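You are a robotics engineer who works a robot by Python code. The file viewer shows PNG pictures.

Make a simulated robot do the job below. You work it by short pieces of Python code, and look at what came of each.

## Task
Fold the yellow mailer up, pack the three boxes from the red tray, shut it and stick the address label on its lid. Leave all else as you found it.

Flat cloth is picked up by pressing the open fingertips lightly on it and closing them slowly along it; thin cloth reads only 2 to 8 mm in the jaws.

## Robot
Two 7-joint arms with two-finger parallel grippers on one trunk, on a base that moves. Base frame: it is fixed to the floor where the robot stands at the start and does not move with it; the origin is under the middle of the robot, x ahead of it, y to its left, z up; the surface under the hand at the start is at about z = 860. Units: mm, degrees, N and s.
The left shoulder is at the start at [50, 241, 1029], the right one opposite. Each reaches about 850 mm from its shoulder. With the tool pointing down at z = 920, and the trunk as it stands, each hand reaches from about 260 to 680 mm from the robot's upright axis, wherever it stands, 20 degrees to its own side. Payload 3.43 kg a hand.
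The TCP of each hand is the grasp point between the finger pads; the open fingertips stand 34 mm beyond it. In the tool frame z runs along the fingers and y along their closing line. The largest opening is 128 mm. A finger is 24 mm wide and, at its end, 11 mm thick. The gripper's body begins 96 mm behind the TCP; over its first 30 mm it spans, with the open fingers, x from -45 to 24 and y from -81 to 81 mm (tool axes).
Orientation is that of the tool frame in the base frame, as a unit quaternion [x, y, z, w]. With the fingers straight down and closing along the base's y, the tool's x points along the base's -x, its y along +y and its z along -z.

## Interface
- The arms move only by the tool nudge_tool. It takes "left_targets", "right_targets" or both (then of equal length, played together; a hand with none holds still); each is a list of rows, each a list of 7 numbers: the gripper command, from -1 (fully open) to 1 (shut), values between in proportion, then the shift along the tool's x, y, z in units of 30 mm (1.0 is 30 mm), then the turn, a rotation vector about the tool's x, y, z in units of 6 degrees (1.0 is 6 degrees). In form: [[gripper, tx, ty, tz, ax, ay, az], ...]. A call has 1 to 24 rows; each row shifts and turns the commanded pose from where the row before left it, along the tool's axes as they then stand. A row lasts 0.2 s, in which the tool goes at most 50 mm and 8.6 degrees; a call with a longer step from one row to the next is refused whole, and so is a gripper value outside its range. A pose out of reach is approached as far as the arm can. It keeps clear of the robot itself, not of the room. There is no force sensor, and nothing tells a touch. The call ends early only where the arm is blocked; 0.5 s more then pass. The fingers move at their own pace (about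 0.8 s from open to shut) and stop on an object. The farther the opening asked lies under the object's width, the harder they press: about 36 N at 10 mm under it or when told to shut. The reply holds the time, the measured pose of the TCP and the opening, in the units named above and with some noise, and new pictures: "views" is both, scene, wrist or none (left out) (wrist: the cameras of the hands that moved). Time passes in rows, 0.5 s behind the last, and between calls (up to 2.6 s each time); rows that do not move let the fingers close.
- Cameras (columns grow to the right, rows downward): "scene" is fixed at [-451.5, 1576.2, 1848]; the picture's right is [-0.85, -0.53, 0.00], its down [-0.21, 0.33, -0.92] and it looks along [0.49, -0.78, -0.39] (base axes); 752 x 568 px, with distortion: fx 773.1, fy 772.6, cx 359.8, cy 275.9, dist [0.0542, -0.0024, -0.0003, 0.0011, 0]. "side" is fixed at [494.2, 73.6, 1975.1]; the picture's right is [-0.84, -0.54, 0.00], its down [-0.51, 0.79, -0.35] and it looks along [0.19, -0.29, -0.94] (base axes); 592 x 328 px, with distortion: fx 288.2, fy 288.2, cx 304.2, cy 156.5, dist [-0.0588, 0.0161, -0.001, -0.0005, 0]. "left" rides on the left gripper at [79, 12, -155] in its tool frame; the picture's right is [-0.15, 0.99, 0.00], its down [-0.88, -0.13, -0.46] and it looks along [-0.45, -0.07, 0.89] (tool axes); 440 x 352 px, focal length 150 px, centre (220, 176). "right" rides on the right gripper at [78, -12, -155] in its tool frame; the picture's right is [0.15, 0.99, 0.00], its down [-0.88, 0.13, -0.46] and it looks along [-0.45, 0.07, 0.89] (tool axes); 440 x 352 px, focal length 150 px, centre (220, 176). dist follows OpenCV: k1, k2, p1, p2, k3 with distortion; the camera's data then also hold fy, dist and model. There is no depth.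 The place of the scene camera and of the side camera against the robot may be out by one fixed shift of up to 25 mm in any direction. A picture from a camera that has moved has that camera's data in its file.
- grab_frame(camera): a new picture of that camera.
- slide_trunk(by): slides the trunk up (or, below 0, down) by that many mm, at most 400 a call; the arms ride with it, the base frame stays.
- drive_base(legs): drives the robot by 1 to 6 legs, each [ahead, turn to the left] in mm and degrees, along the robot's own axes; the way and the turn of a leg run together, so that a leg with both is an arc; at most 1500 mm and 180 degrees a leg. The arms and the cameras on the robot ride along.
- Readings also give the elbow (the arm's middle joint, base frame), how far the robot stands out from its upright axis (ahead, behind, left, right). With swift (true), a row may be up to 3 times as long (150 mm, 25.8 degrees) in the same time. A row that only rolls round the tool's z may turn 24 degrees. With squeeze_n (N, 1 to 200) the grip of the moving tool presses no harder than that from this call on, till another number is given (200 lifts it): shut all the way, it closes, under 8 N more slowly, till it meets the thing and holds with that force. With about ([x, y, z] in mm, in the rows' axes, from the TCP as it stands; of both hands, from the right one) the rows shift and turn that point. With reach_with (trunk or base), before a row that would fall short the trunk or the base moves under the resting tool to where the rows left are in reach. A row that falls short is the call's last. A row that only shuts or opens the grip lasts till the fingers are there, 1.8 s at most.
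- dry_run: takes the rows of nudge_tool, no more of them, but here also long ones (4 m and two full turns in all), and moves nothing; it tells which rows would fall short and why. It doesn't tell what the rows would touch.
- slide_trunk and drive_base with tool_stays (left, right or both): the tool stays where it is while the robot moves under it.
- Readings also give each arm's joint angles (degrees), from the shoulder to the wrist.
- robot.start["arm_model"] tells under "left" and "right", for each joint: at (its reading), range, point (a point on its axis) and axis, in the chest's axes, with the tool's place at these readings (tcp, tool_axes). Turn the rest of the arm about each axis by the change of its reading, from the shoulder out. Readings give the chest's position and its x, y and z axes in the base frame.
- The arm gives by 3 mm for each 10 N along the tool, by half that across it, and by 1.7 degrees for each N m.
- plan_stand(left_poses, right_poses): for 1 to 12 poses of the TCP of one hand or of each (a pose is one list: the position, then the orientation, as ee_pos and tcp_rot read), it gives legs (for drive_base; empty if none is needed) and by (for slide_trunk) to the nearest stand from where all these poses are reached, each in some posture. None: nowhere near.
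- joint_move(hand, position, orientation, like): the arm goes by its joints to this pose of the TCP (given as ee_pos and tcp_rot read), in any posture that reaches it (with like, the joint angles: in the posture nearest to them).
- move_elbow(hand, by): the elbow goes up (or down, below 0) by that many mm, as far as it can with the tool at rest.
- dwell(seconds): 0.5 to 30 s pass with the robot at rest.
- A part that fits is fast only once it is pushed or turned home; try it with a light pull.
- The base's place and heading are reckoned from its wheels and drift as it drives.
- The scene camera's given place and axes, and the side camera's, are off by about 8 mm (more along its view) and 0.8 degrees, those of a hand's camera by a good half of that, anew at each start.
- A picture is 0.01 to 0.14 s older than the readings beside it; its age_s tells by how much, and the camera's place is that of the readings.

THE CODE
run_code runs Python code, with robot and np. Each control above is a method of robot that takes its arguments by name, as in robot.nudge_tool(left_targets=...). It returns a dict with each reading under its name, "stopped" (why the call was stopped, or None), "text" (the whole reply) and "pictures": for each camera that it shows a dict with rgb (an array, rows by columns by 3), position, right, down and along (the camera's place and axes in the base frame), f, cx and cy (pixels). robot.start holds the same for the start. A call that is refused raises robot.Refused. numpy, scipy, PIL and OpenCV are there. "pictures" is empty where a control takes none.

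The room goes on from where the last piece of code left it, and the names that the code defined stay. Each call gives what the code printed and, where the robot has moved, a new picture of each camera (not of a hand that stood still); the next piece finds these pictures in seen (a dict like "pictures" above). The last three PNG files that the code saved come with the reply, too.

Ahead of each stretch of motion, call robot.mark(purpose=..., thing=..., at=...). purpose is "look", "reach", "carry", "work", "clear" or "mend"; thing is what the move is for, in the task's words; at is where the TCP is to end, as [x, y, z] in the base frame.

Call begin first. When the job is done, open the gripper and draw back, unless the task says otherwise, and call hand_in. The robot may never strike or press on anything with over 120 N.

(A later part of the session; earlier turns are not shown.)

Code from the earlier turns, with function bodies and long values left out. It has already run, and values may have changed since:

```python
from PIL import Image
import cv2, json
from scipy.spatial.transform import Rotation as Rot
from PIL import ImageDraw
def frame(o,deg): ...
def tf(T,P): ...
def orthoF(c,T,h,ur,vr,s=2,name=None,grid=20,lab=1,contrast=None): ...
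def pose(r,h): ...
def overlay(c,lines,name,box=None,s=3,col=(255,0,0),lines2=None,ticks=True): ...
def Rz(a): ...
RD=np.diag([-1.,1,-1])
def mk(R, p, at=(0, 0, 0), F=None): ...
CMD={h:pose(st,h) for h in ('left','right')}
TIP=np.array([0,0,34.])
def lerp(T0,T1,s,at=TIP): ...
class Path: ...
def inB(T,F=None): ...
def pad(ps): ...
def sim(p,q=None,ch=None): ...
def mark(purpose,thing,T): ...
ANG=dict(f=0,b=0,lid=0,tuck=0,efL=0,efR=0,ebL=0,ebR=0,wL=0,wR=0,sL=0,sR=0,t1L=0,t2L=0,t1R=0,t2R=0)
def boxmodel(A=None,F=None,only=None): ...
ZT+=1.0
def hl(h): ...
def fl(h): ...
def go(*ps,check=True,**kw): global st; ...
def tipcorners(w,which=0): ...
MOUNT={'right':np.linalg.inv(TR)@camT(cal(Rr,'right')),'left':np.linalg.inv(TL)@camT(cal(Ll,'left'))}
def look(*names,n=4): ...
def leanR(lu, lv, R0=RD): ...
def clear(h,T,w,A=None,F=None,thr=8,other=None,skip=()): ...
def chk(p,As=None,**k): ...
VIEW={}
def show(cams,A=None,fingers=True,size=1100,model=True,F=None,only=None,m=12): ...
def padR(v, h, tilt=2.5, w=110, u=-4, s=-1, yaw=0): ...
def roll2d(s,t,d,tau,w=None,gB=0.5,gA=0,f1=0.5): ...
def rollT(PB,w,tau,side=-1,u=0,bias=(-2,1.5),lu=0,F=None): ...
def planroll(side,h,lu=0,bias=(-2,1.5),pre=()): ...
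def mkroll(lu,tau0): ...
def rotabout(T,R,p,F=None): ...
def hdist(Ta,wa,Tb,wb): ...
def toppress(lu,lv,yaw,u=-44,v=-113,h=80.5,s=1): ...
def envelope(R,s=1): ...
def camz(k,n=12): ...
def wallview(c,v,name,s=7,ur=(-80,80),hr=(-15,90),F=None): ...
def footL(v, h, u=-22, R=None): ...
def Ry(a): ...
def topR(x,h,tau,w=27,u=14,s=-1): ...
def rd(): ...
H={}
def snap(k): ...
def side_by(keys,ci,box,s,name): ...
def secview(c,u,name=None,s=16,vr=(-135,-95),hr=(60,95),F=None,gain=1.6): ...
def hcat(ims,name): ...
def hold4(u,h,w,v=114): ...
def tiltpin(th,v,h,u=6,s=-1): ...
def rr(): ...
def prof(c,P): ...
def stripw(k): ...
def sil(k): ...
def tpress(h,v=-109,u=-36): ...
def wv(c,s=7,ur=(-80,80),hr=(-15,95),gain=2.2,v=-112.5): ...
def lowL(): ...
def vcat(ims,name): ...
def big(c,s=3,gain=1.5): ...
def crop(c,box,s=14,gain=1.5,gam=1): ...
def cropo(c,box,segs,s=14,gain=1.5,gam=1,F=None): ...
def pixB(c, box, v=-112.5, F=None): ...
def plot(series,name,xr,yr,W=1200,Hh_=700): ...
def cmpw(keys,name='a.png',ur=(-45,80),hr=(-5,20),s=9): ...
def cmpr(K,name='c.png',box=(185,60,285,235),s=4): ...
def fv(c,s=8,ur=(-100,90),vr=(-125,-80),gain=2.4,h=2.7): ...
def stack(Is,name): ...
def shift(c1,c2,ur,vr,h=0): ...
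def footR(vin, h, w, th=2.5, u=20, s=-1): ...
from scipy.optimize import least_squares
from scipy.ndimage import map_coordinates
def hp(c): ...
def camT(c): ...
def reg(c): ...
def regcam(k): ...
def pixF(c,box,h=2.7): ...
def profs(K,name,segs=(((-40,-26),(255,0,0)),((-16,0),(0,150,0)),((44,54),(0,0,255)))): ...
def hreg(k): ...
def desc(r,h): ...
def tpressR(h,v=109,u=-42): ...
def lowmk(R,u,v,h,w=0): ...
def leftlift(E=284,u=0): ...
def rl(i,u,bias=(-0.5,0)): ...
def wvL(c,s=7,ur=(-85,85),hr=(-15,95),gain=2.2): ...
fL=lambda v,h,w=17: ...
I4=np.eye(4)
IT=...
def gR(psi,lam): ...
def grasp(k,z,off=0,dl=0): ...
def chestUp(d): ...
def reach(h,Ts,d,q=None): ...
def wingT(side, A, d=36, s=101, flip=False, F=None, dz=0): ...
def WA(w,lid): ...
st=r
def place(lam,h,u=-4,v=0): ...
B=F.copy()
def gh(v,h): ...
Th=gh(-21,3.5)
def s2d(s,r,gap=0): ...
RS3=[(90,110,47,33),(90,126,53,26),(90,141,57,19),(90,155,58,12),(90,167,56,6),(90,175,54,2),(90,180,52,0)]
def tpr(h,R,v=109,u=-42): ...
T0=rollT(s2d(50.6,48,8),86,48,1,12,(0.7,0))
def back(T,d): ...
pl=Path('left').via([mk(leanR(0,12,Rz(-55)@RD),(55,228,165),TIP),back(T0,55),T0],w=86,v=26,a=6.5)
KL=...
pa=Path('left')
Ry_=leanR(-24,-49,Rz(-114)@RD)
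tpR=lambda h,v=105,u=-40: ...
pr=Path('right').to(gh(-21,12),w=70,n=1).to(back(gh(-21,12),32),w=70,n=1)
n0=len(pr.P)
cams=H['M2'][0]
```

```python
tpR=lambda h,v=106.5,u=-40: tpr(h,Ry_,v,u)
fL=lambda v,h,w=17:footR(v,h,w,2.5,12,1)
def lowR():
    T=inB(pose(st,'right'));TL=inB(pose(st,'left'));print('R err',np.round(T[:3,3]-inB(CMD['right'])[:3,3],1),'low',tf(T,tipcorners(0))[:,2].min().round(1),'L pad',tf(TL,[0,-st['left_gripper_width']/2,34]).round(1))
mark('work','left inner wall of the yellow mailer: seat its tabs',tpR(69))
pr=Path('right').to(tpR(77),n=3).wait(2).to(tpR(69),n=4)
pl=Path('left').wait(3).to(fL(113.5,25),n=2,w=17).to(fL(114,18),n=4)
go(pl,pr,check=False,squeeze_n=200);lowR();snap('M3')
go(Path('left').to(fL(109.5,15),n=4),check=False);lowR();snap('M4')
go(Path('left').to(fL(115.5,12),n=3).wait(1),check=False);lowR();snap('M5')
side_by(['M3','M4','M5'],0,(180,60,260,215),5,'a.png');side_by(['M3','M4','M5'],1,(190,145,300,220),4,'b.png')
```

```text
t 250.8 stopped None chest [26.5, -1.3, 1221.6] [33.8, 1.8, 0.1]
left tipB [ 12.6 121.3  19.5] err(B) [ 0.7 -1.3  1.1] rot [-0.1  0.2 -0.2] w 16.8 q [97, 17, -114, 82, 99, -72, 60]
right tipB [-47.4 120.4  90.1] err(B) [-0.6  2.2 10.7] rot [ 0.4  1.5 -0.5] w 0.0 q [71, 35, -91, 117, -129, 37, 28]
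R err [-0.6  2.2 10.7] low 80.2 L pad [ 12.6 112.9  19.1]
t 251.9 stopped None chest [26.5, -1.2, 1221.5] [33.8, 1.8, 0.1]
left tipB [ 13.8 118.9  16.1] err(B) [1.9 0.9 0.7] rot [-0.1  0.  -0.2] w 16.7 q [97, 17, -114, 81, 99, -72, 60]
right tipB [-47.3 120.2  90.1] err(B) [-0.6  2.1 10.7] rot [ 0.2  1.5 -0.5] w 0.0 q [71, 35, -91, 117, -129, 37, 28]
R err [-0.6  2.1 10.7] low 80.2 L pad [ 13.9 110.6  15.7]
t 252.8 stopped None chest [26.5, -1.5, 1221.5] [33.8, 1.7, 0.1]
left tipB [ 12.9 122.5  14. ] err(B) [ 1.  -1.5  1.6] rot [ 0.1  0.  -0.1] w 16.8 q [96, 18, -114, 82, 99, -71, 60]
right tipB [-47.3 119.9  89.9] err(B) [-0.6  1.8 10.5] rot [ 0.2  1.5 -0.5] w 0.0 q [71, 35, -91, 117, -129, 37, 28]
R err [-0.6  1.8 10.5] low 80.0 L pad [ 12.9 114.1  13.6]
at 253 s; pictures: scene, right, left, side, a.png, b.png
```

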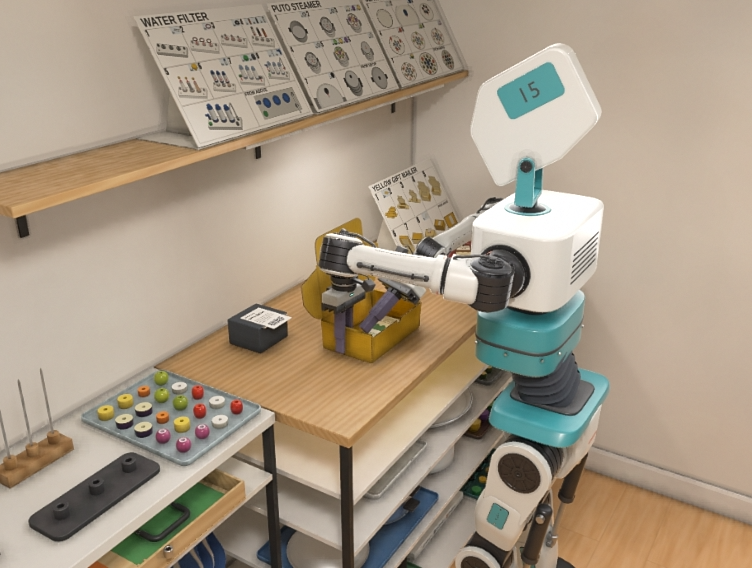

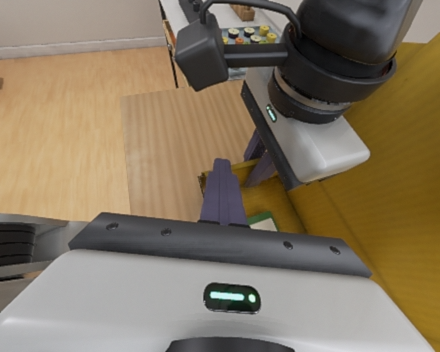

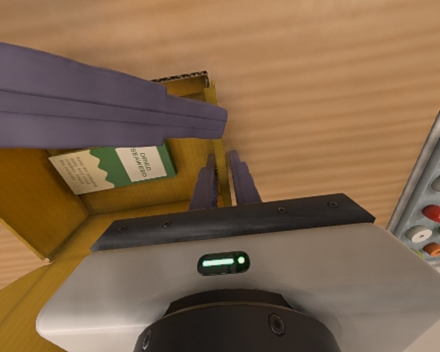

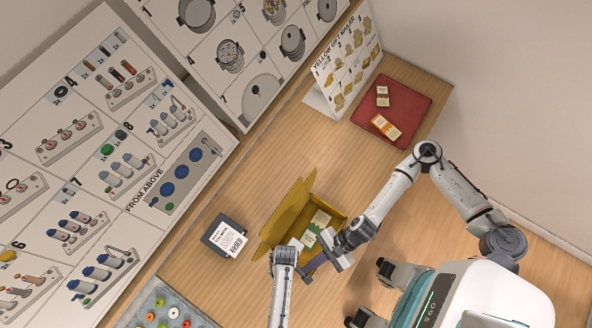

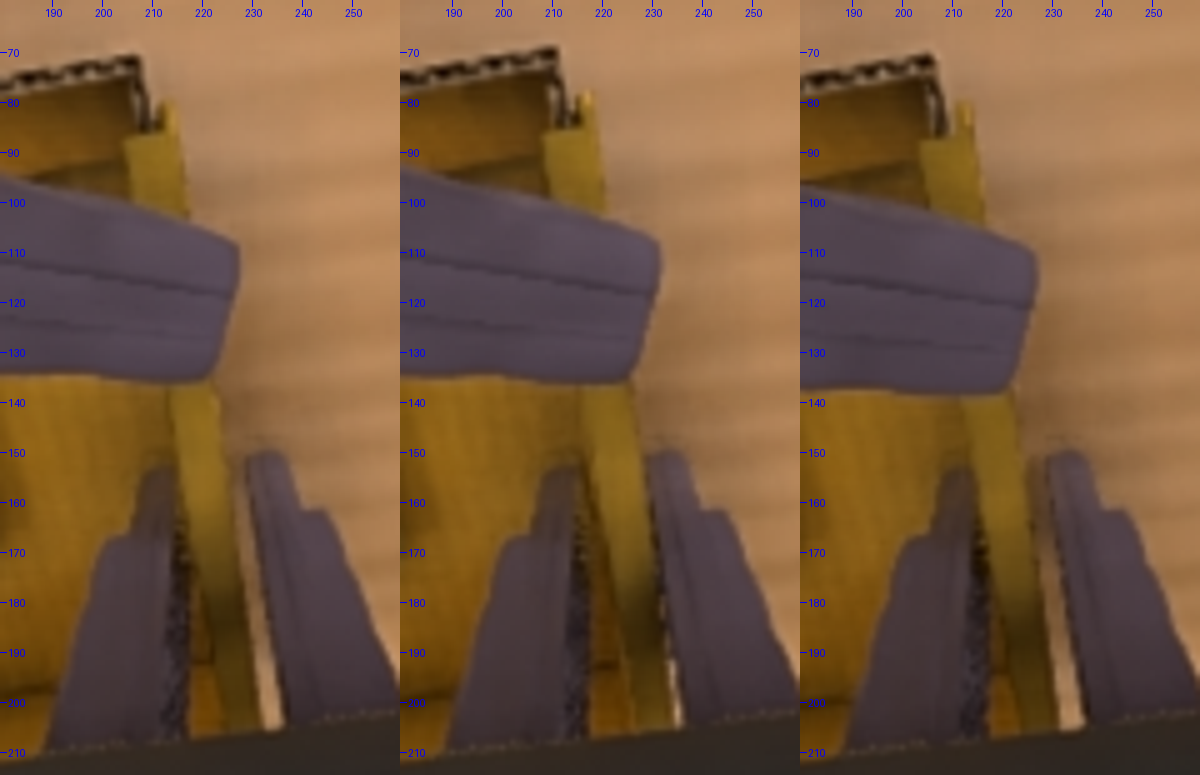

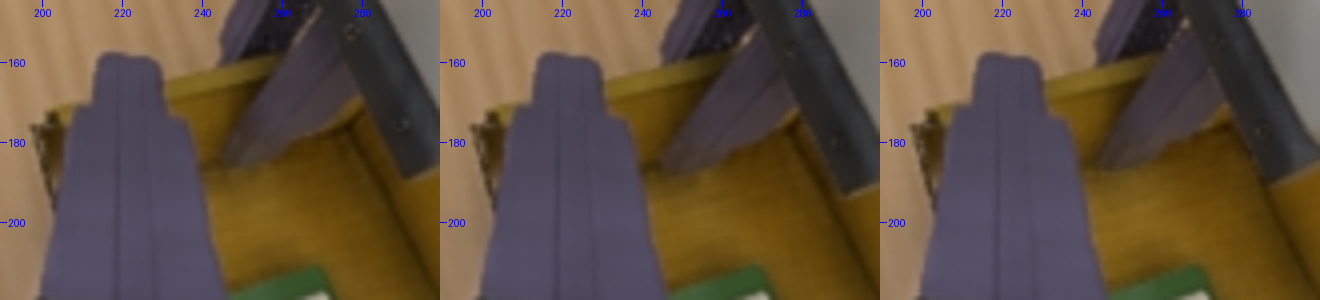

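```python
def mkreg(ref,polys,hand):
    Ps=[];gs=[];g=hp(ref);Mall=np.zeros((352,440),np.uint8)
    for poly,z in polys:
        M=np.zeros((352,440),np.uint8);cv2.fillPoly(M,[np.array(poly,np.int32)],1);Mall|=M;ys,xs=np.nonzero(M)
        d=ref['along']+((xs-220)/150)[:,None]*ref['right']+((ys-176)/150)[:,None]*ref['down']
        t=np.clip((z-ref['position'][2])/np.minimum(d[:,2],-1e-3),0,2500);Ps.append(ref['position']+d*t[:,None]);gs.append(g[ys,xs])
    P=np.concatenate(Ps);g0=np.concatenate(gs)
    def reg(c):
        g=hp(c);T0=camT(ref)
        def TT(x):
            T=T0.copy();T[:3,:3]=Rot.from_rotvec(np.radians(x[3:])).as_matrix()@T[:3,:3];T[:3,3]+=x[:3];return T
        def f(x):
            q=tf(np.linalg.inv(TT(x)),P);X=220+150*q[:,0]/q[:,2];Y=176+150*q[:,1]/q[:,2]
            return (map_coordinates(g,[Y,X],order=1,mode='nearest')-g0)/0.01
        Tc=camT(c);x0=np.r_[Tc[:3,3]-T0[:3,3],np.degrees(Rot.from_matrix(Tc[:3,:3]@T0[:3,:3].T).as_rotvec())]+1e-3
        s=least_squares(f,x0,loss='soft_l1',x_scale=[1,1,1,.1,.1,.1]);return TT(s.x),np.std(s.fun)
    return reg,Mall
regR,Mall=mkreg(H['M3'][0][1],[([(119,93),(228,84),(228,140),(192,160),(190,208),(128,208)],ZT),([(4,4),(150,4),(158,75),(112,90),(122,205),(4,205)],0)],'right')
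for k in ['M2','M3','M4','M5']:
    T,e=regR(H[k][0][1]);print(k,tf(inB(T@np.linalg.inv(MOUNT['right'])),tipcorners(0))[1],round(e,2))
```

```text
M2 [-40.25 108.45  90.84] 0.72
M3 [-40.28 109.57  80.23] 0.0
M4 [-40.12 110.85  80.87] 2.49
M5 [-40.06 110.86  80.92] 2.25
at 253 s; pictures: none, as the robot has not moved
```

```python
regR,Mall=mkreg(H['M3'][0][1],[([(119,93),(165,88),(172,106),(228,106),(228,140),(192,160),(190,208),(128,208)],ZT),([(4,4),(150,4),(158,75),(112,90),(122,205),(4,205)],0)],'right')
for k in ['M2','M3','M4','M5']:
    T,e=regR(H[k][0][1]);print(k,tf(inB(T@np.linalg.inv(MOUNT['right'])),tipcorners(0))[1],round(e,2))
```

```text
M2 [-40.36 107.05  90.33] 0.53
M3 [-40.28 109.57  80.23] 0.0
M4 [-40.24 109.6   80.19] 0.22
M5 [-40.23 109.24  80.05] 0.23
at 253 s; pictures: none, as the robot has not moved
```

```python
def hR(k):
    snap(k);T,e=regR(H[k][0][1]);print(k,tf(inB(T@np.linalg.inv(MOUNT['right'])),tipcorners(0))[1],round(e,2))
go(Path('right').to(tpR(65.5,105),n=3),Path('left').to(fL(111.5,11),n=3),check=False);lowR();hR('M6')
go(Path('left').to(fL(117,9),n=3).wait(1),check=False);lowR();hR('M7')
side_by(['M5','M6','M7'],0,(180,60,260,215),5,'a.png')
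```

```text
t 253.8 stopped None chest [26.2, -1.3, 1221.6] [33.8, 1.8, 0.1]
left tipB [ 12.7 121.   12.7] err(B) [0.7 0.9 1.3] rot [-0.1  0.  -0.1] w 16.7 q [96, 17, -114, 82, 98, -71, 60]
right tipB [-47.4 120.1  89.9] err(B) [-0.7  3.3 13.8] rot [ 0.3  1.9 -0.6] w 0.0 q [71, 35, -91, 117, -129, 36, 28]
R err [-0.7  3.3 13.8] low 80.0 L pad [ 12.7 112.7  12.3]
M6 [-40.26 109.31  79.93] 0.5
t 254.8 stopped None chest [26.3, -1.7, 1221.6] [33.8, 1.7, 0.1]
left tipB [ 12.  122.4   9.8] err(B) [-0.2 -2.9  0.5] rot [ 0.3 -0.2 -0.1] w 17.3 q [96, 18, -114, 82, 98, -71, 60]
right tipB [-49.2 120.2  88.3] err(B) [-2.5  3.3 12.1] rot [ 0.4  2.1 -0.7] w 0.0 q [71, 35, -91, 117, -129, 36, 28]
R err [-2.5  3.3 12.1] low 78.3 L pad [ 12.  113.8   9.5]
M7 [-40.24 108.91  79.84] 0.42
at 255 s; pictures: scene, side, a.png
```

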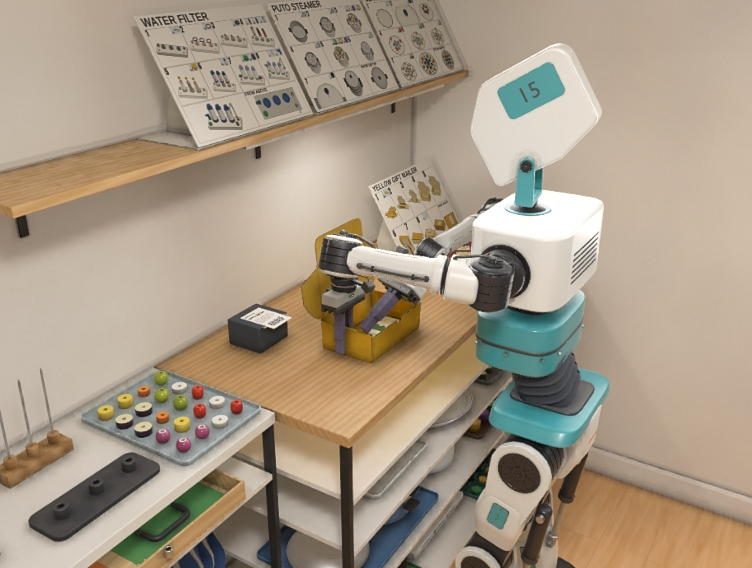

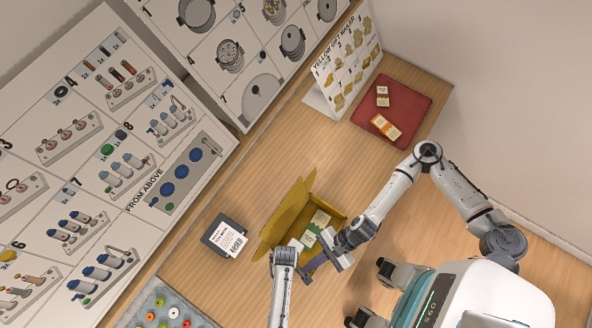

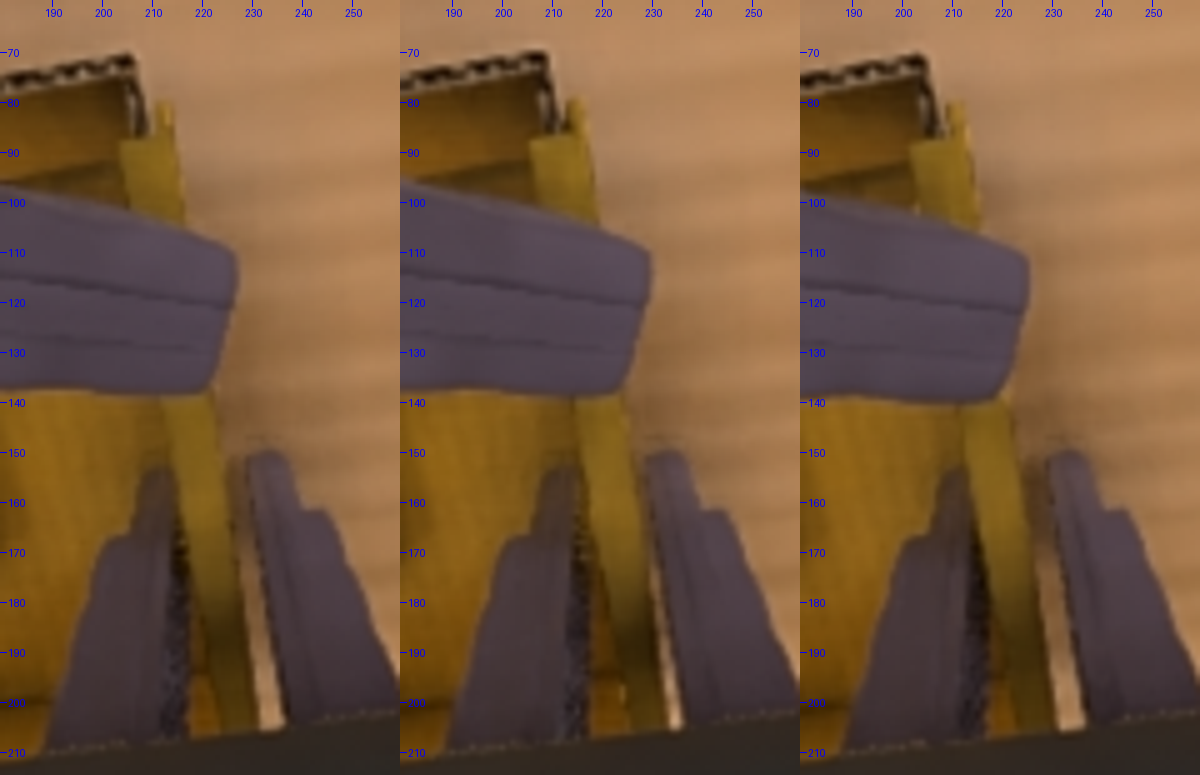

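```python
mark('clear','left wall of the yellow mailer',tpR(94))
go(Path('right').wait(1).to(tpR(94,103),n=5),Path('left').to(fL(109,12),n=2).to(mk(RD,(12,116,24),TIP),w=24,n=3),check=False);lowR()
def snapn(k,n=24): H[k]=(look('left','right',n=n),dict(st))
snapn('W0')
r=robot.dwell(seconds=25);st=r;snapn('W1')
def shifts(k1,k2,ci,boxes):
    out=[]
    for bx in boxes:
        a=H[k1][0][ci]['rgb'].astype(np.float32).mean(2);b=H[k2][0][ci]['rgb'].astype(np.float32).mean(2)
        m=np.zeros(a.shape,np.uint8);m[bx[1]:bx[3],bx[0]:bx[2]]=1;W=np.eye(2,3,dtype=np.float32)
        try: cc,W=cv2.findTransformECC(a,b,W,cv2.MOTION_TRANSLATION,(3,100,1e-6),m,3);out.append((round(cc,3),round(float(W[0,2]),2),round(float(W[1,2]),2)))
        except Exception as e: out.append(None)
    return out
for ci,bx,nm in ((0,(160,55,270,215),'a.png'),(1,(180,135,310,220),'b.png')):
    A_=crop(H['W0'][0][ci],bx,4);B_=crop(H['W1'][0][ci],bx,4)
    D_=Image.fromarray(np.clip(128+4*(np.array(B_,float)-np.array(A_,float)),0,255).astype(np.uint8))
    I=Image.new('RGB',(A_.width*3,A_.height));[I.paste(x,(i*A_.width,0)) for i,x in enumerate((A_,B_,D_))];I.save(nm)
```

```text
t 256.9 stopped None chest [28.0, 0.5, 1220.7] [33.8, 1.8, 0.1]
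left tipB [ 10.7 117.3  23.1] err(B) [-1.3  1.2 -0.9] rot [-0.1 -0.1 -0.1] w 24.1 q [97, 19, -112, 84, 99, -71, 60]
right tipB [-48.8 116.5  99.5] err(B) [-1.9  2.4 -4.1] rot [ 0.2 -0.2 -0.1] w 0.0 q [74, 35, -90, 118, -126, 40, 28]
R err [-1.9  2.4 -4.1] low 89.8 L pad [ 10.8 105.2  23.1]
at 282 s; pictures: scene, right, left, side, a.png, b.png
```

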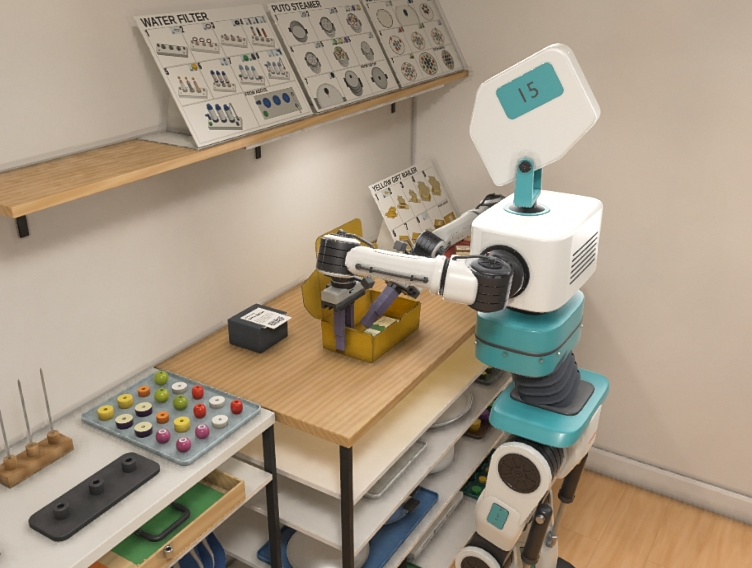

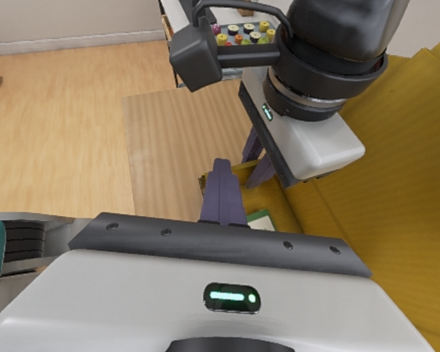

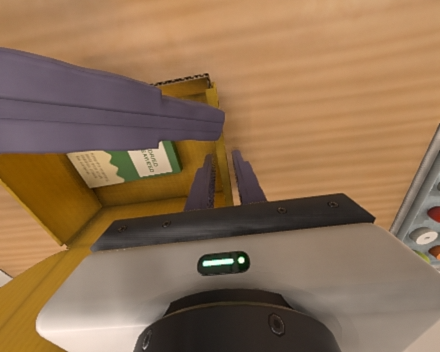

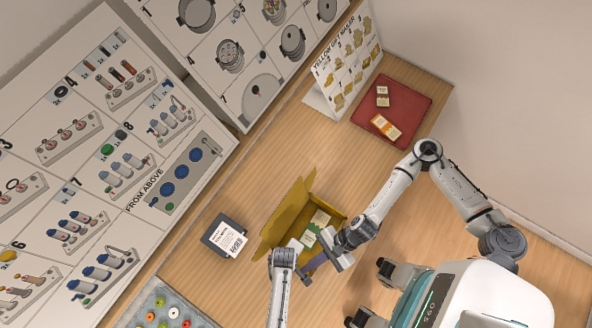

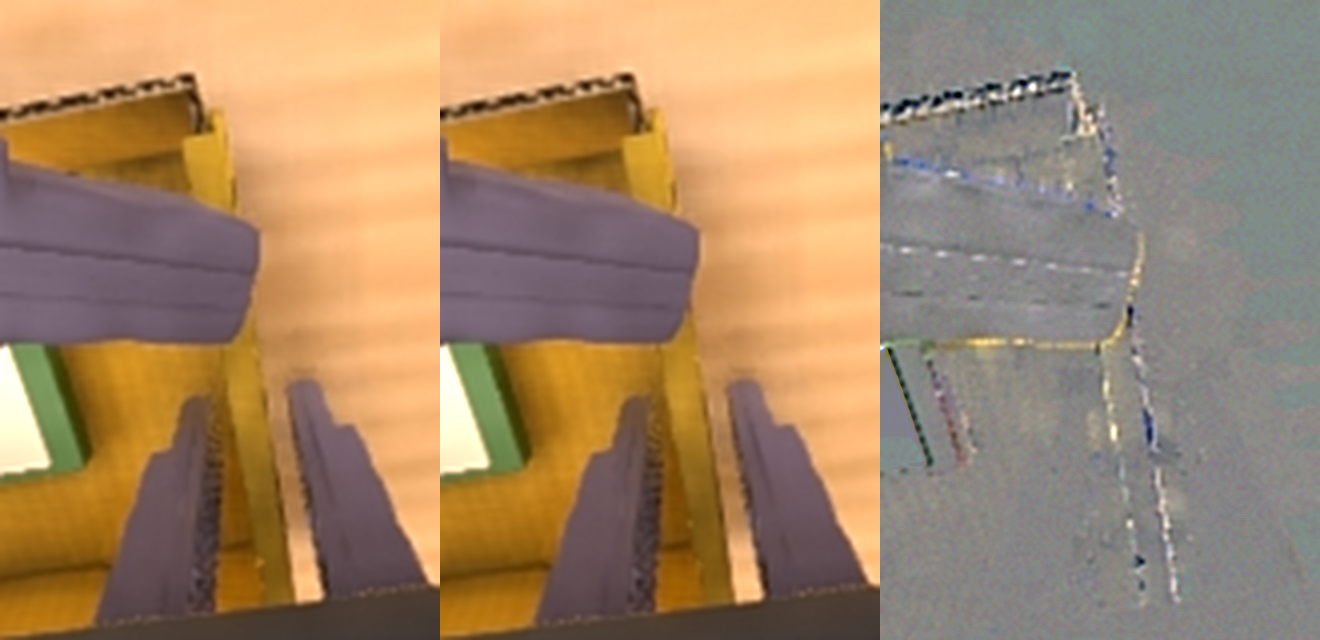

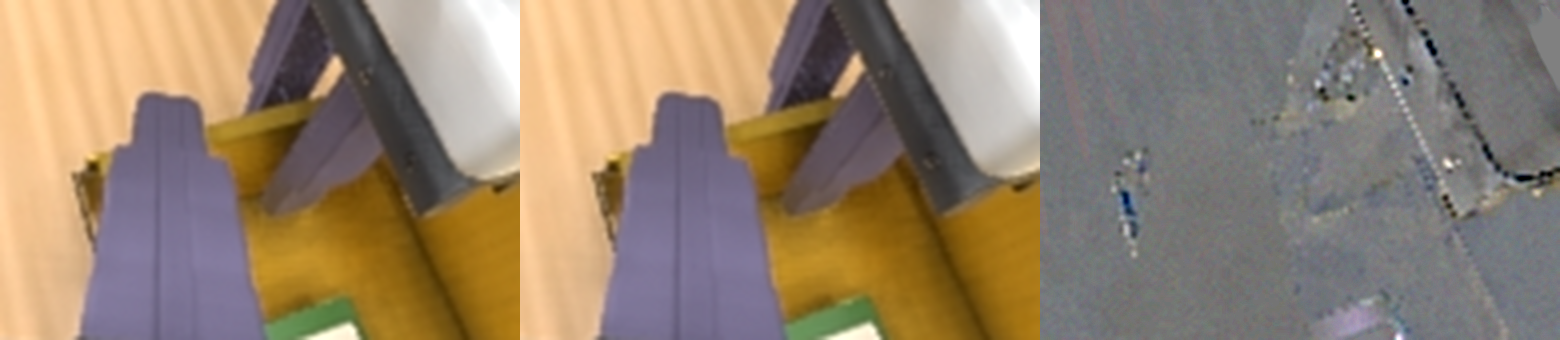

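```python
print('left cam: green,frontwall,stripfront,stripmid,table',shifts('W0','W1',0,[(140,143,182,176),(160,70,205,84),(203,84,220,100),(212,143,229,205),(250,20,400,150)]))
print('right cam: strip,green,frontcorner,table edge',shifts('W0','W1',1,[(234,158,256,172),(247,205,275,219),(195,170,207,195),(112,88,150,120)]))
r=robot.dwell(seconds=25);st=r;snapn('W2')
print('left cam: green,frontwall,stripfront,stripmid,table',shifts('W1','W2',0,[(140,143,182,176),(160,70,205,84),(203,84,220,100),(212,143,229,205),(250,20,400,150)]))
print('right cam: strip,green,frontcorner,table edge',shifts('W1','W2',1,[(234,158,256,172),(247,205,275,219),(195,170,207,195),(112,88,150,120)]))
```

```text
left cam: green,frontwall,stripfront,stripmid,table [(0.998, -0.29, -0.15), (0.998, -0.34, -0.18), (0.99, -0.62, -0.2), (0.99, -0.19, 0.49), (0.991, -4.35, 0.6)]
right cam: strip,green,frontcorner,table edge [(0.998, 0.17, -0.02), None, (0.998, 0.04, 0.03), (0.996, 0.42, -0.78)]
left cam: green,frontwall,stripfront,stripmid,table [(1.0, -0.01, -0.02), (1.0, -0.01, -0.02), (0.976, -0.47, -0.11), (0.999, -0.19, 0.1), (0.957, -14.45, 1.91)]
right cam: strip,green,frontcorner,table edge [(1.0, 0.0, 0.02), (1.0, 0.02, -0.01), (1.0, 0.01, -0.05), (0.991, 0.35, -0.6)]
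at 307 s; pictures: scene, side
```

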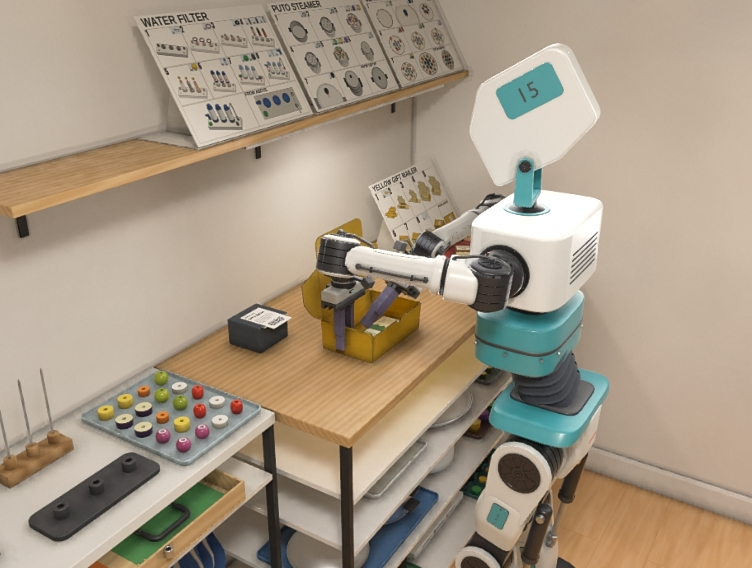

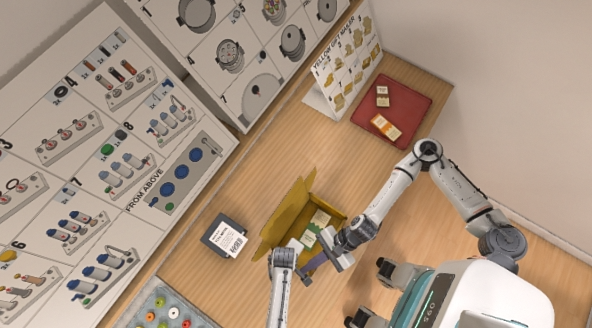

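```python
mark('work','left inner wall of the yellow mailer: light pull on its tabs',fL(113.8,26))
go(Path('right').via([tpR(88,117),tpR(76.5,119.8)],v=8),Path('left').to(fL(111,18),w=17,n=3),check=False);lowR();snapn('P0',12)
go(Path('left').to(fL(113.8,18),n=1).to(fL(113.8,25),n=4),check=False);lowR();snapn('P1',12)
go(Path('left').to(mk(RD,(12,116,32),TIP),w=26,n=3),check=False);lowR();snapn('P2',12)
def trio(keys,ci,bx,s,nm):
    Is=[crop(H[k][0][ci],bx,s) for k in keys];I=Image.new('RGB',(sum(i.width for i in Is),Is[0].height));[I.paste(x,(i*Is[0].width,0)) for i,x in enumerate(Is)];I.save(nm)
trio(['P0','P1','P2'],0,(175,55,265,215),5,'a.png');trio(['P0','P1','P2'],1,(215,150,290,215),6,'b.png')
```

```text
t 308.2 stopped None chest [27.1, 0.3, 1218.9] [33.8, 1.7, 0.1]
left tipB [ 10.4 120.4  17.9] err(B) [-1.5  1.  -0.5] rot [ 0.1  0.2 -0.1] w 17.1 q [97, 18, -113, 82, 99, -72, 60]
right tipB [-49.  132.9  88.6] err(B) [-2.3  1.9  2.2] rot [-0.2  0.4 -0.4] w 0.0 q [72, 32, -91, 116, -130, 39, 30]
R err [-2.3  1.9  2.2] low 78.9 L pad [ 10.4 111.9  17.5]
t 309.5 stopped None chest [27.2, 0.4, 1218.7] [33.8, 1.8, 0.1]
left tipB [ 13.5 122.9  24. ] err(B) [ 1.6  0.8 -1.3] rot [ 0.2  0.2 -0.2] w 17.2 q [97, 18, -113, 83, 99, -73, 60]
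right tipB [-49.  133.3  88.5] err(B) [-2.2  2.2  2.1] rot [-0.1  0.5 -0.5] w 0.0 q [72, 32, -91, 116, -130, 39, 30]
R err [-2.2  2.2  2.1] low 78.8 L pad [ 13.6 114.3  23.7]
t 310.6 stopped None chest [27.1, 0.5, 1218.7] [33.8, 1.8, 0.1]
left tipB [ 14.  116.1  32.3] err(B) [ 2.1 -0.2  0.3] rot [-0.5  0.2  0.1] w 26.3 q [97, 19, -112, 83, 100, -73, 60]
right tipB [-49.  133.2  88.6] err(B) [-2.2  2.1  2.2] rot [-0.1  0.5 -0.5] w 0.0 q [72, 32, -91, 116, -130, 39, 30]
R err [-2.2  2.1  2.2] low 78.9 L pad [ 13.9 102.9  32.2]
at 311 s; pictures: scene, right, left, side, a.png, b.png
```

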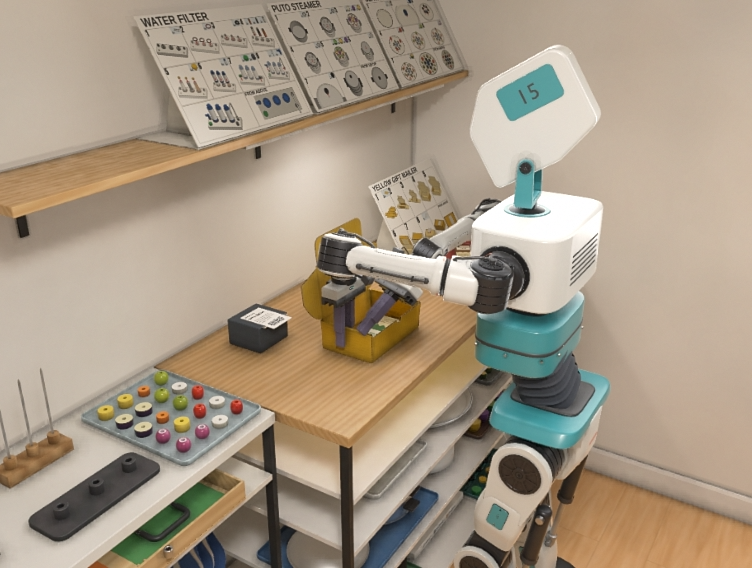

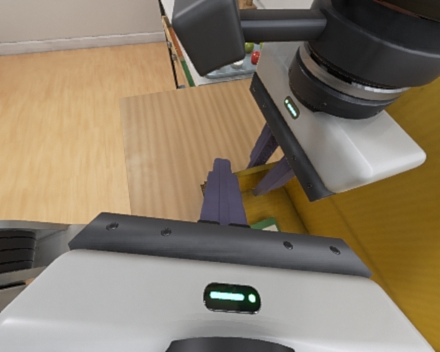

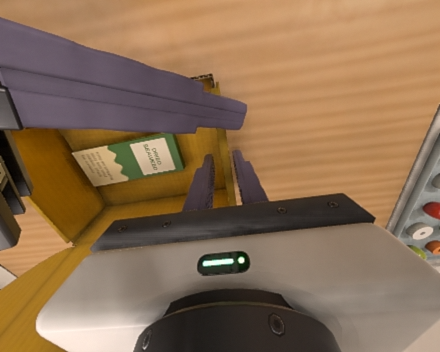

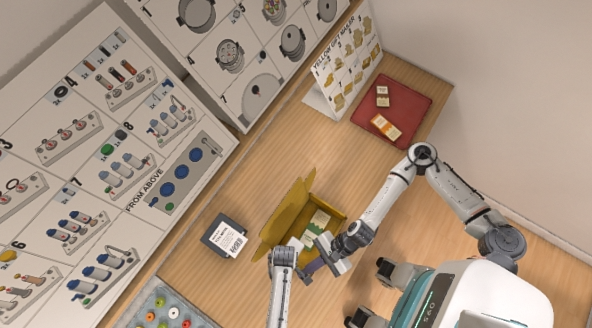

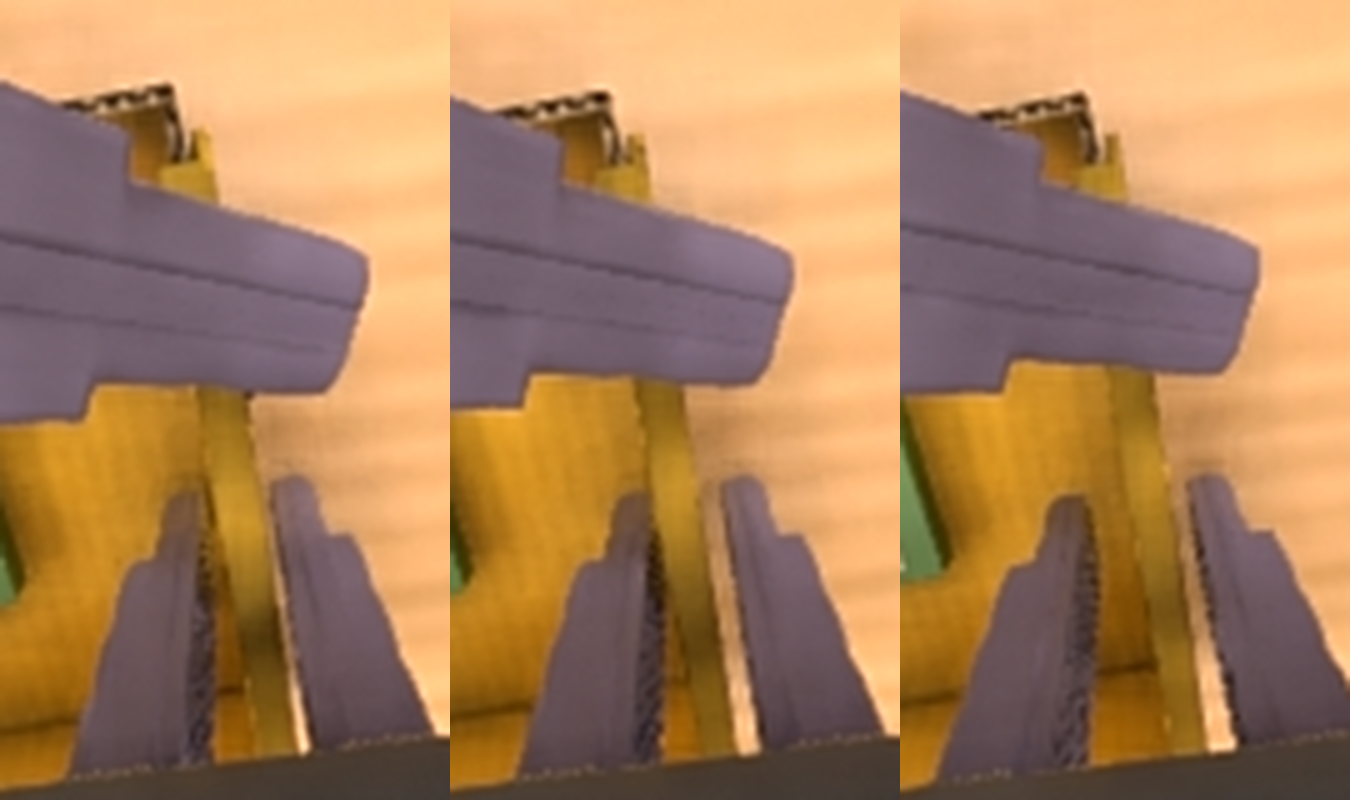

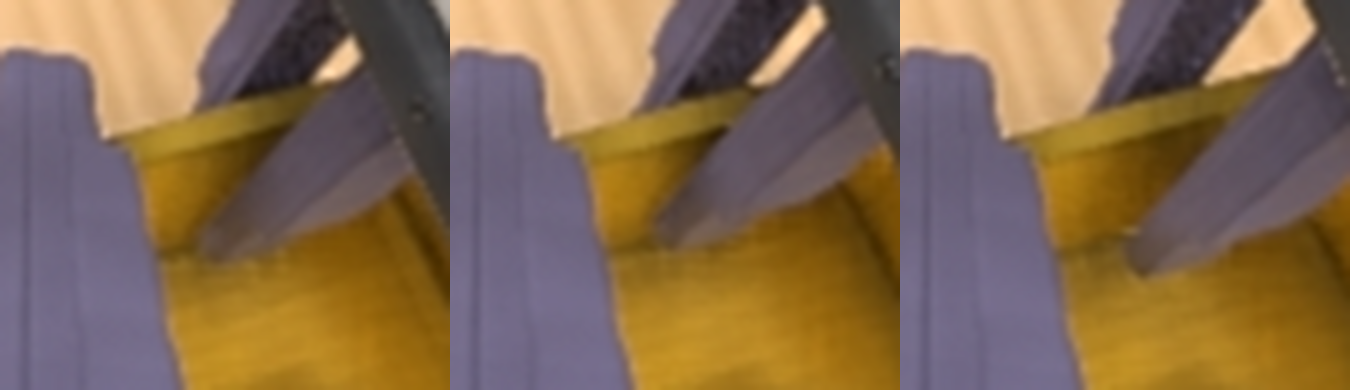

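```python
IT['orange'].update(c=np.array([503.7,-583.4]),psi=-193.2,lam=0)
To=grasp('orange',905)
TLw=wingT(1,WA(0,-1),d=100)
pr=Path('right').via([back(tpR(90,112),25),mk(leanR(-14,-30,Rz(-125)@RD),(-52,-60,150),TIP),mk(Rz(-178)@RD,(-12,-440,115),TIP),grasp('orange',945),To],w=68,v=44,a=8)
n=len(pr.P)
for i in range(n): pr.P[i]=(pr.P[i][0],float(np.clip((i-2)*9,0,68)))
pl=Path('left').wait(1).to(mk(RD,(12,117,62),TIP),w=32,n=1).via([mk(RD,(12,118,112),TIP),mk(Rz(-38)@RD,(40,200,165),TIP),TLw],w=44,v=30,a=7)
print(len(pl.P),len(pr.P));pad([pl,pr])
for i in range(len(pl.P)):
    (Tl,wl),(Tr,wr)=pl.P[i],pr.P[i]
    print(i,np.round(tf(inB(Tl),TIP)),round(wl),clear('left',Tl,wl,other=(Tr,wr),thr=8),'|',np.round(tf(inB(Tr),TIP)),round(wr),clear('right',Tr,wr,other=(Tl,wl),thr=12))
sim(pl);sim(pr)
```

```text
17 17
0 [ 12. 116.  32.] 26 [] | [-52.  99. 112.] 0 []
1 [ 12. 117.  62.] 32 [] | [-53.  58. 125.] 0 []
2 [ 12. 118.  90.] 33 [] | [-53.  15. 134.] 0 []
3 [ 16. 129. 114.] 34 [] | [-51. -28. 140.] 9 []
4 [ 21. 143. 127.] 34 [] | [-48. -72. 141.] 18 []
5 [ 25. 157. 138.] 35 [] | [ -45. -116.  141.] 27 []
6 [ 30. 171. 146.] 36 [] | [ -41. -160.  139.] 36 []
7 [ 36. 181. 153.] 37 [] | [ -37. -203.  136.] 45 []
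8 [ 42. 189. 159.] 38 [] | [ -32. -247.  133.] 54 []
9 [ 48. 195. 163.] 38 [] | [ -28. -290.  129.] 63 []
10 [ 54. 199. 167.] 39 [] | [ -23. -333.  124.] 68 []
11 [ 61. 202. 169.] 40 [] | [ -18. -376.  119.] 68 []
12 [ 68. 204. 171.] 41 [] | [ -13. -419.  114.] 68 []
13 [ 75. 206. 173.] 42 [] | [  -8. -461.  108.] 68 []
14 [ 82. 207. 175.] 42 [] | [  -2. -502.   99.] 68 []
15 [ 89. 208. 177.] 43 [] | [   4. -540.   83.] 68 []
16 [ 96. 209. 178.] 44 [] | [   6. -552.   45.] 68 []
[(37, 0), (38, 0), (35, 0), (32, 0), (30, 0), (28, 0), (27, 0), (26, 0), (25, 0), (24, 0), (22, 0), (21, 0), (20, 0), (19, 0), (18, 0), (16, 0), (15, 0)] [ 102.   14.  -99.   44.  106. -100.  -62.]
[(23, 0), (20, 0), (19, 0), (19, 0), (20, 0), (21, 0), (23, 0), (26, 0), (29, 0), (33, 0), (30, 0), (27, 0), (25, 0), (24, 0), (24, 0), (27, 0), (32, 0)] [ 87.  68. -94.  60. -87.  83.   5.]
at 311 s; pictures: none, as the robot has not moved
```

```python
mark('reach','orange box in the red tray',To)
r=go(pl,pr)
cams=look('right','left','side','scene',n=8);H['o_hover2']=(cams,dict(st))
I=orthoF(cams[0],I4,877,(400,600),(-660,-500),5,None,grid=20);d=ImageDraw.Draw(I)
T=pose(st,'right');w=st['right_gripper_width']
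for wh in (1,-1):
    C=tf(T,tipcorners(w,wh))[[0,1,3,2,0]];d.line([((-500-y)*5,(600-x)*5) for x,y,z in C],fill=(0,255,255))
I.save('a.png')
show([cams[0],cams[2],cams[3]][1:2]*0+[],m=20);overlay(cams[2],boxmodel(),'b.png',(240,160,360,290),7);overlay(cams[3],boxmodel(),'c.png',(290,210,440,375),5)
```

```text
17 rows: every row is in reach
t 315.1 stopped None chest [27.9, 1.5, 1220.0] [33.8, 1.8, 0.1]
left tipB [ 96.8 208.7 177.1] err(B) [ 1.2 -0.2 -1.1] rot [-0.2  0.2  0.1] w 44.0 q [102, 15, -99, 44, 105, -100, -62]
right tipB [   5.9 -549.6   45.8] err(B) [0.3 2.4 0.5] rot [-0.  -0.1 -0.3] w 67.8 q [88, 68, -96, 61, -87, 83, 5]
at 315 s; pictures: scene, right, left, side, a.png, b.png, c.png
```

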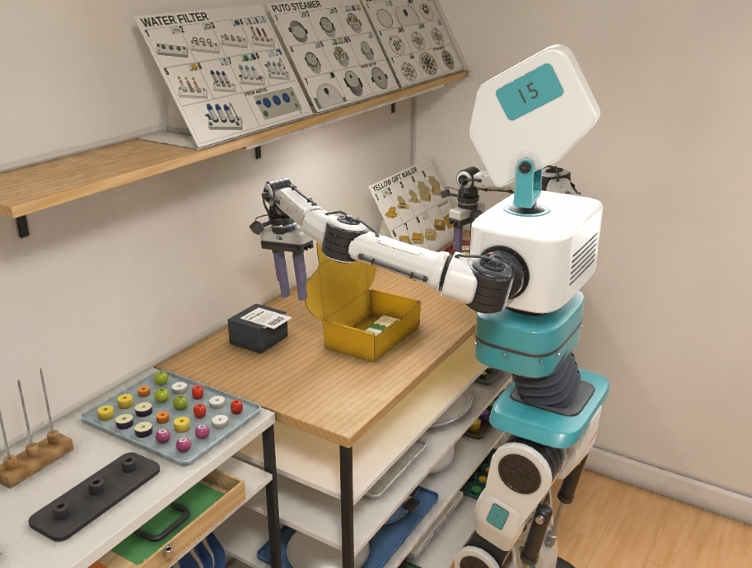

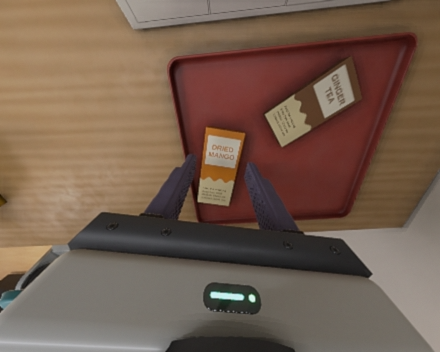

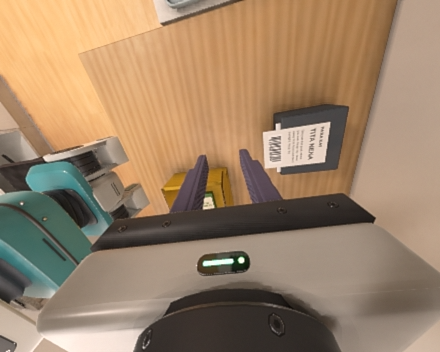

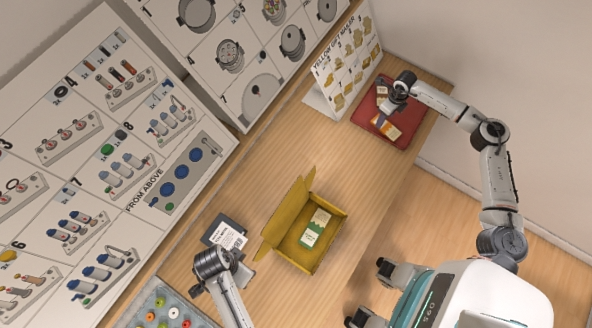

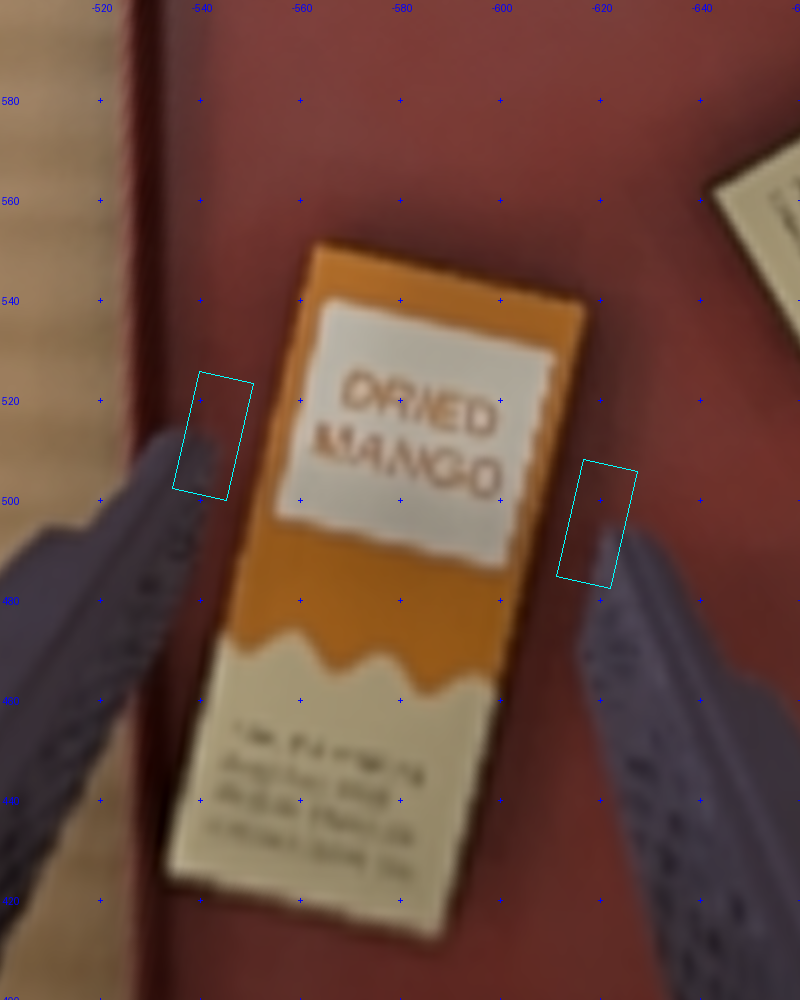

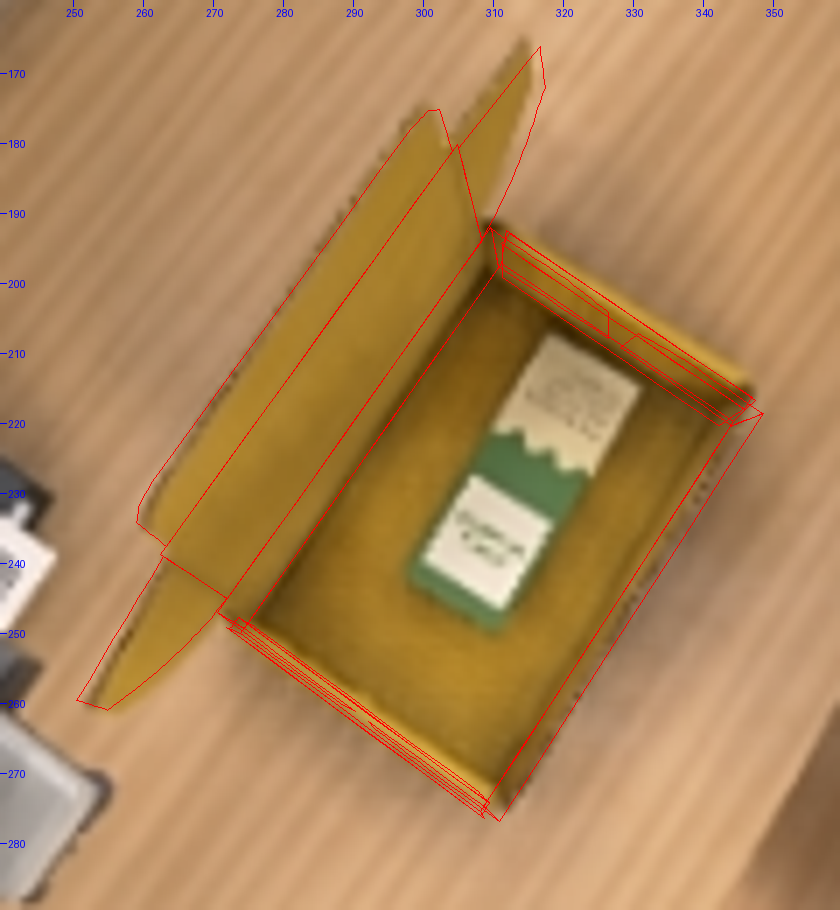

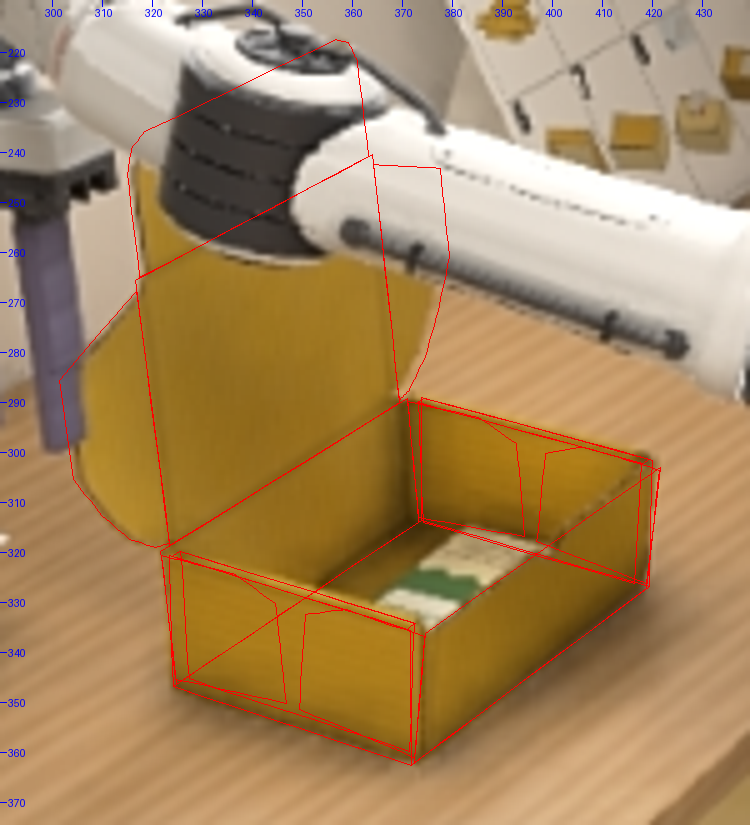

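```python
B=B@frame([1.5,-2.5,0],2.0);Bi=np.linalg.inv(B)
Tg=grasp('orange',867.5)
mark('reach','orange box in the red tray',Tg)
r=go(Path('right').to(grasp('orange',878),n=1).to(Tg,n=1).wait(2,w=44),squeeze_n=20)
OG=pose(st,'right');print(OG[:3,3],tf(OG,TIP))
T1=Tg.copy();T1[2,3]+=75
Th=place(0,72,u=-3,v=1)
pr=Path('right').to(lerp(Tg,T1,0.2),n=1).via([T1,mk(Rz(-150)@RD,(-12,-370,140),TIP),mk(Rz(-92)@RD,(-6,-25,135),TIP),Th],v=42,a=8)
chk(pr,thr=14);sim(pr)
mark('carry','orange box into the yellow mailer',place(0,20,u=-3,v=1))
r=go(pr)
cams=look('right','left','side','scene',n=8);H['o_in']=(cams,dict(st))
VIEW['a']=(cams[0],[60,0,400,260],3);overlay(cams[0],boxmodel(),'a.png',(60,0,400,260),3)
orthoF(cams[0],B,15.5,(-90,90),(-130,130),4,'b.png',grid=20)
```

```text
4 rows: every row is in reach
t 317.0 stopped None chest [27.9, 1.6, 1220.0] [33.8, 1.8, 0.1]
left tipB [102.5 207.5 177.1] err(B) [ 1.1 -0.5 -1.1] rot [-0.2  0.2  0.1] w 44.0 q [102, 15, -99, 44, 105, -100, -62]
right tipB [ -15.7 -548.1    6.4] err(B) [-0.6  1.2 -1.4] rot [-0.  -0.1  0. ] w 55.4 q [83, 67, -96, 59, -86, 78, 5]
[ 503.1 -582.2  900.1] [ 503.03 -582.19  866.1 ]
0 [-15, -549, 23] 44 []
1 [-15, -545, 63] 44 []
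2 [-15, -516, 89] 44 []
3 [-14, -484, 103] 44 []
4 [-13, -452, 114] 44 []
5 [-13, -418, 122] 44 []
6 [-12, -380, 129] 44 []
7 [-11, -341, 133] 44 []
8 [-11, -300, 136] 44 []
9 [-10, -259, 138] 44 []
10 [-9, -218, 138] 44 []
11 [-9, -176, 137] 44 []
12 [-8, -135, 136] 44 []
13 [-7, -94, 132] 44 []
14 [-6, -54, 126] 44 []
15 [-5, -18, 108] 44 []
16 [-3, 1, 72] 44 []
[(35, 0), (30, 0), (26, 0), (24, 0), (23, 0), (22, 0), (21, 0), (21, 0), (21, 0), (22, 0), (23, 0), (24, 0), (25, 0), (26, 0), (27, 0), (29, 0), (33, 0)] [ 94.  15. -99.  84. -85.  82. -22.]
17 rows: every row is in reach
t 321.0 stopped None chest [27.8, 1.5, 1219.7] [33.8, 1.8, 0.1]
left tipB [103.1 207.4 177. ] err(B) [ 1.7 -0.6 -1.2] rot [-0.2  0.2  0.1] w 44.0 q [103, 15, -101, 44, 107, -99, -63]
right tipB [-6.7  3.8 68.9] err(B) [-3.4  2.8 -3.1] rot [ 0.5  0.  -0.1] w 55.4 q [90, 15, -93, 84, -90, 87, -22]
at 321 s; pictures: scene, right, side, a.png, b.png
```

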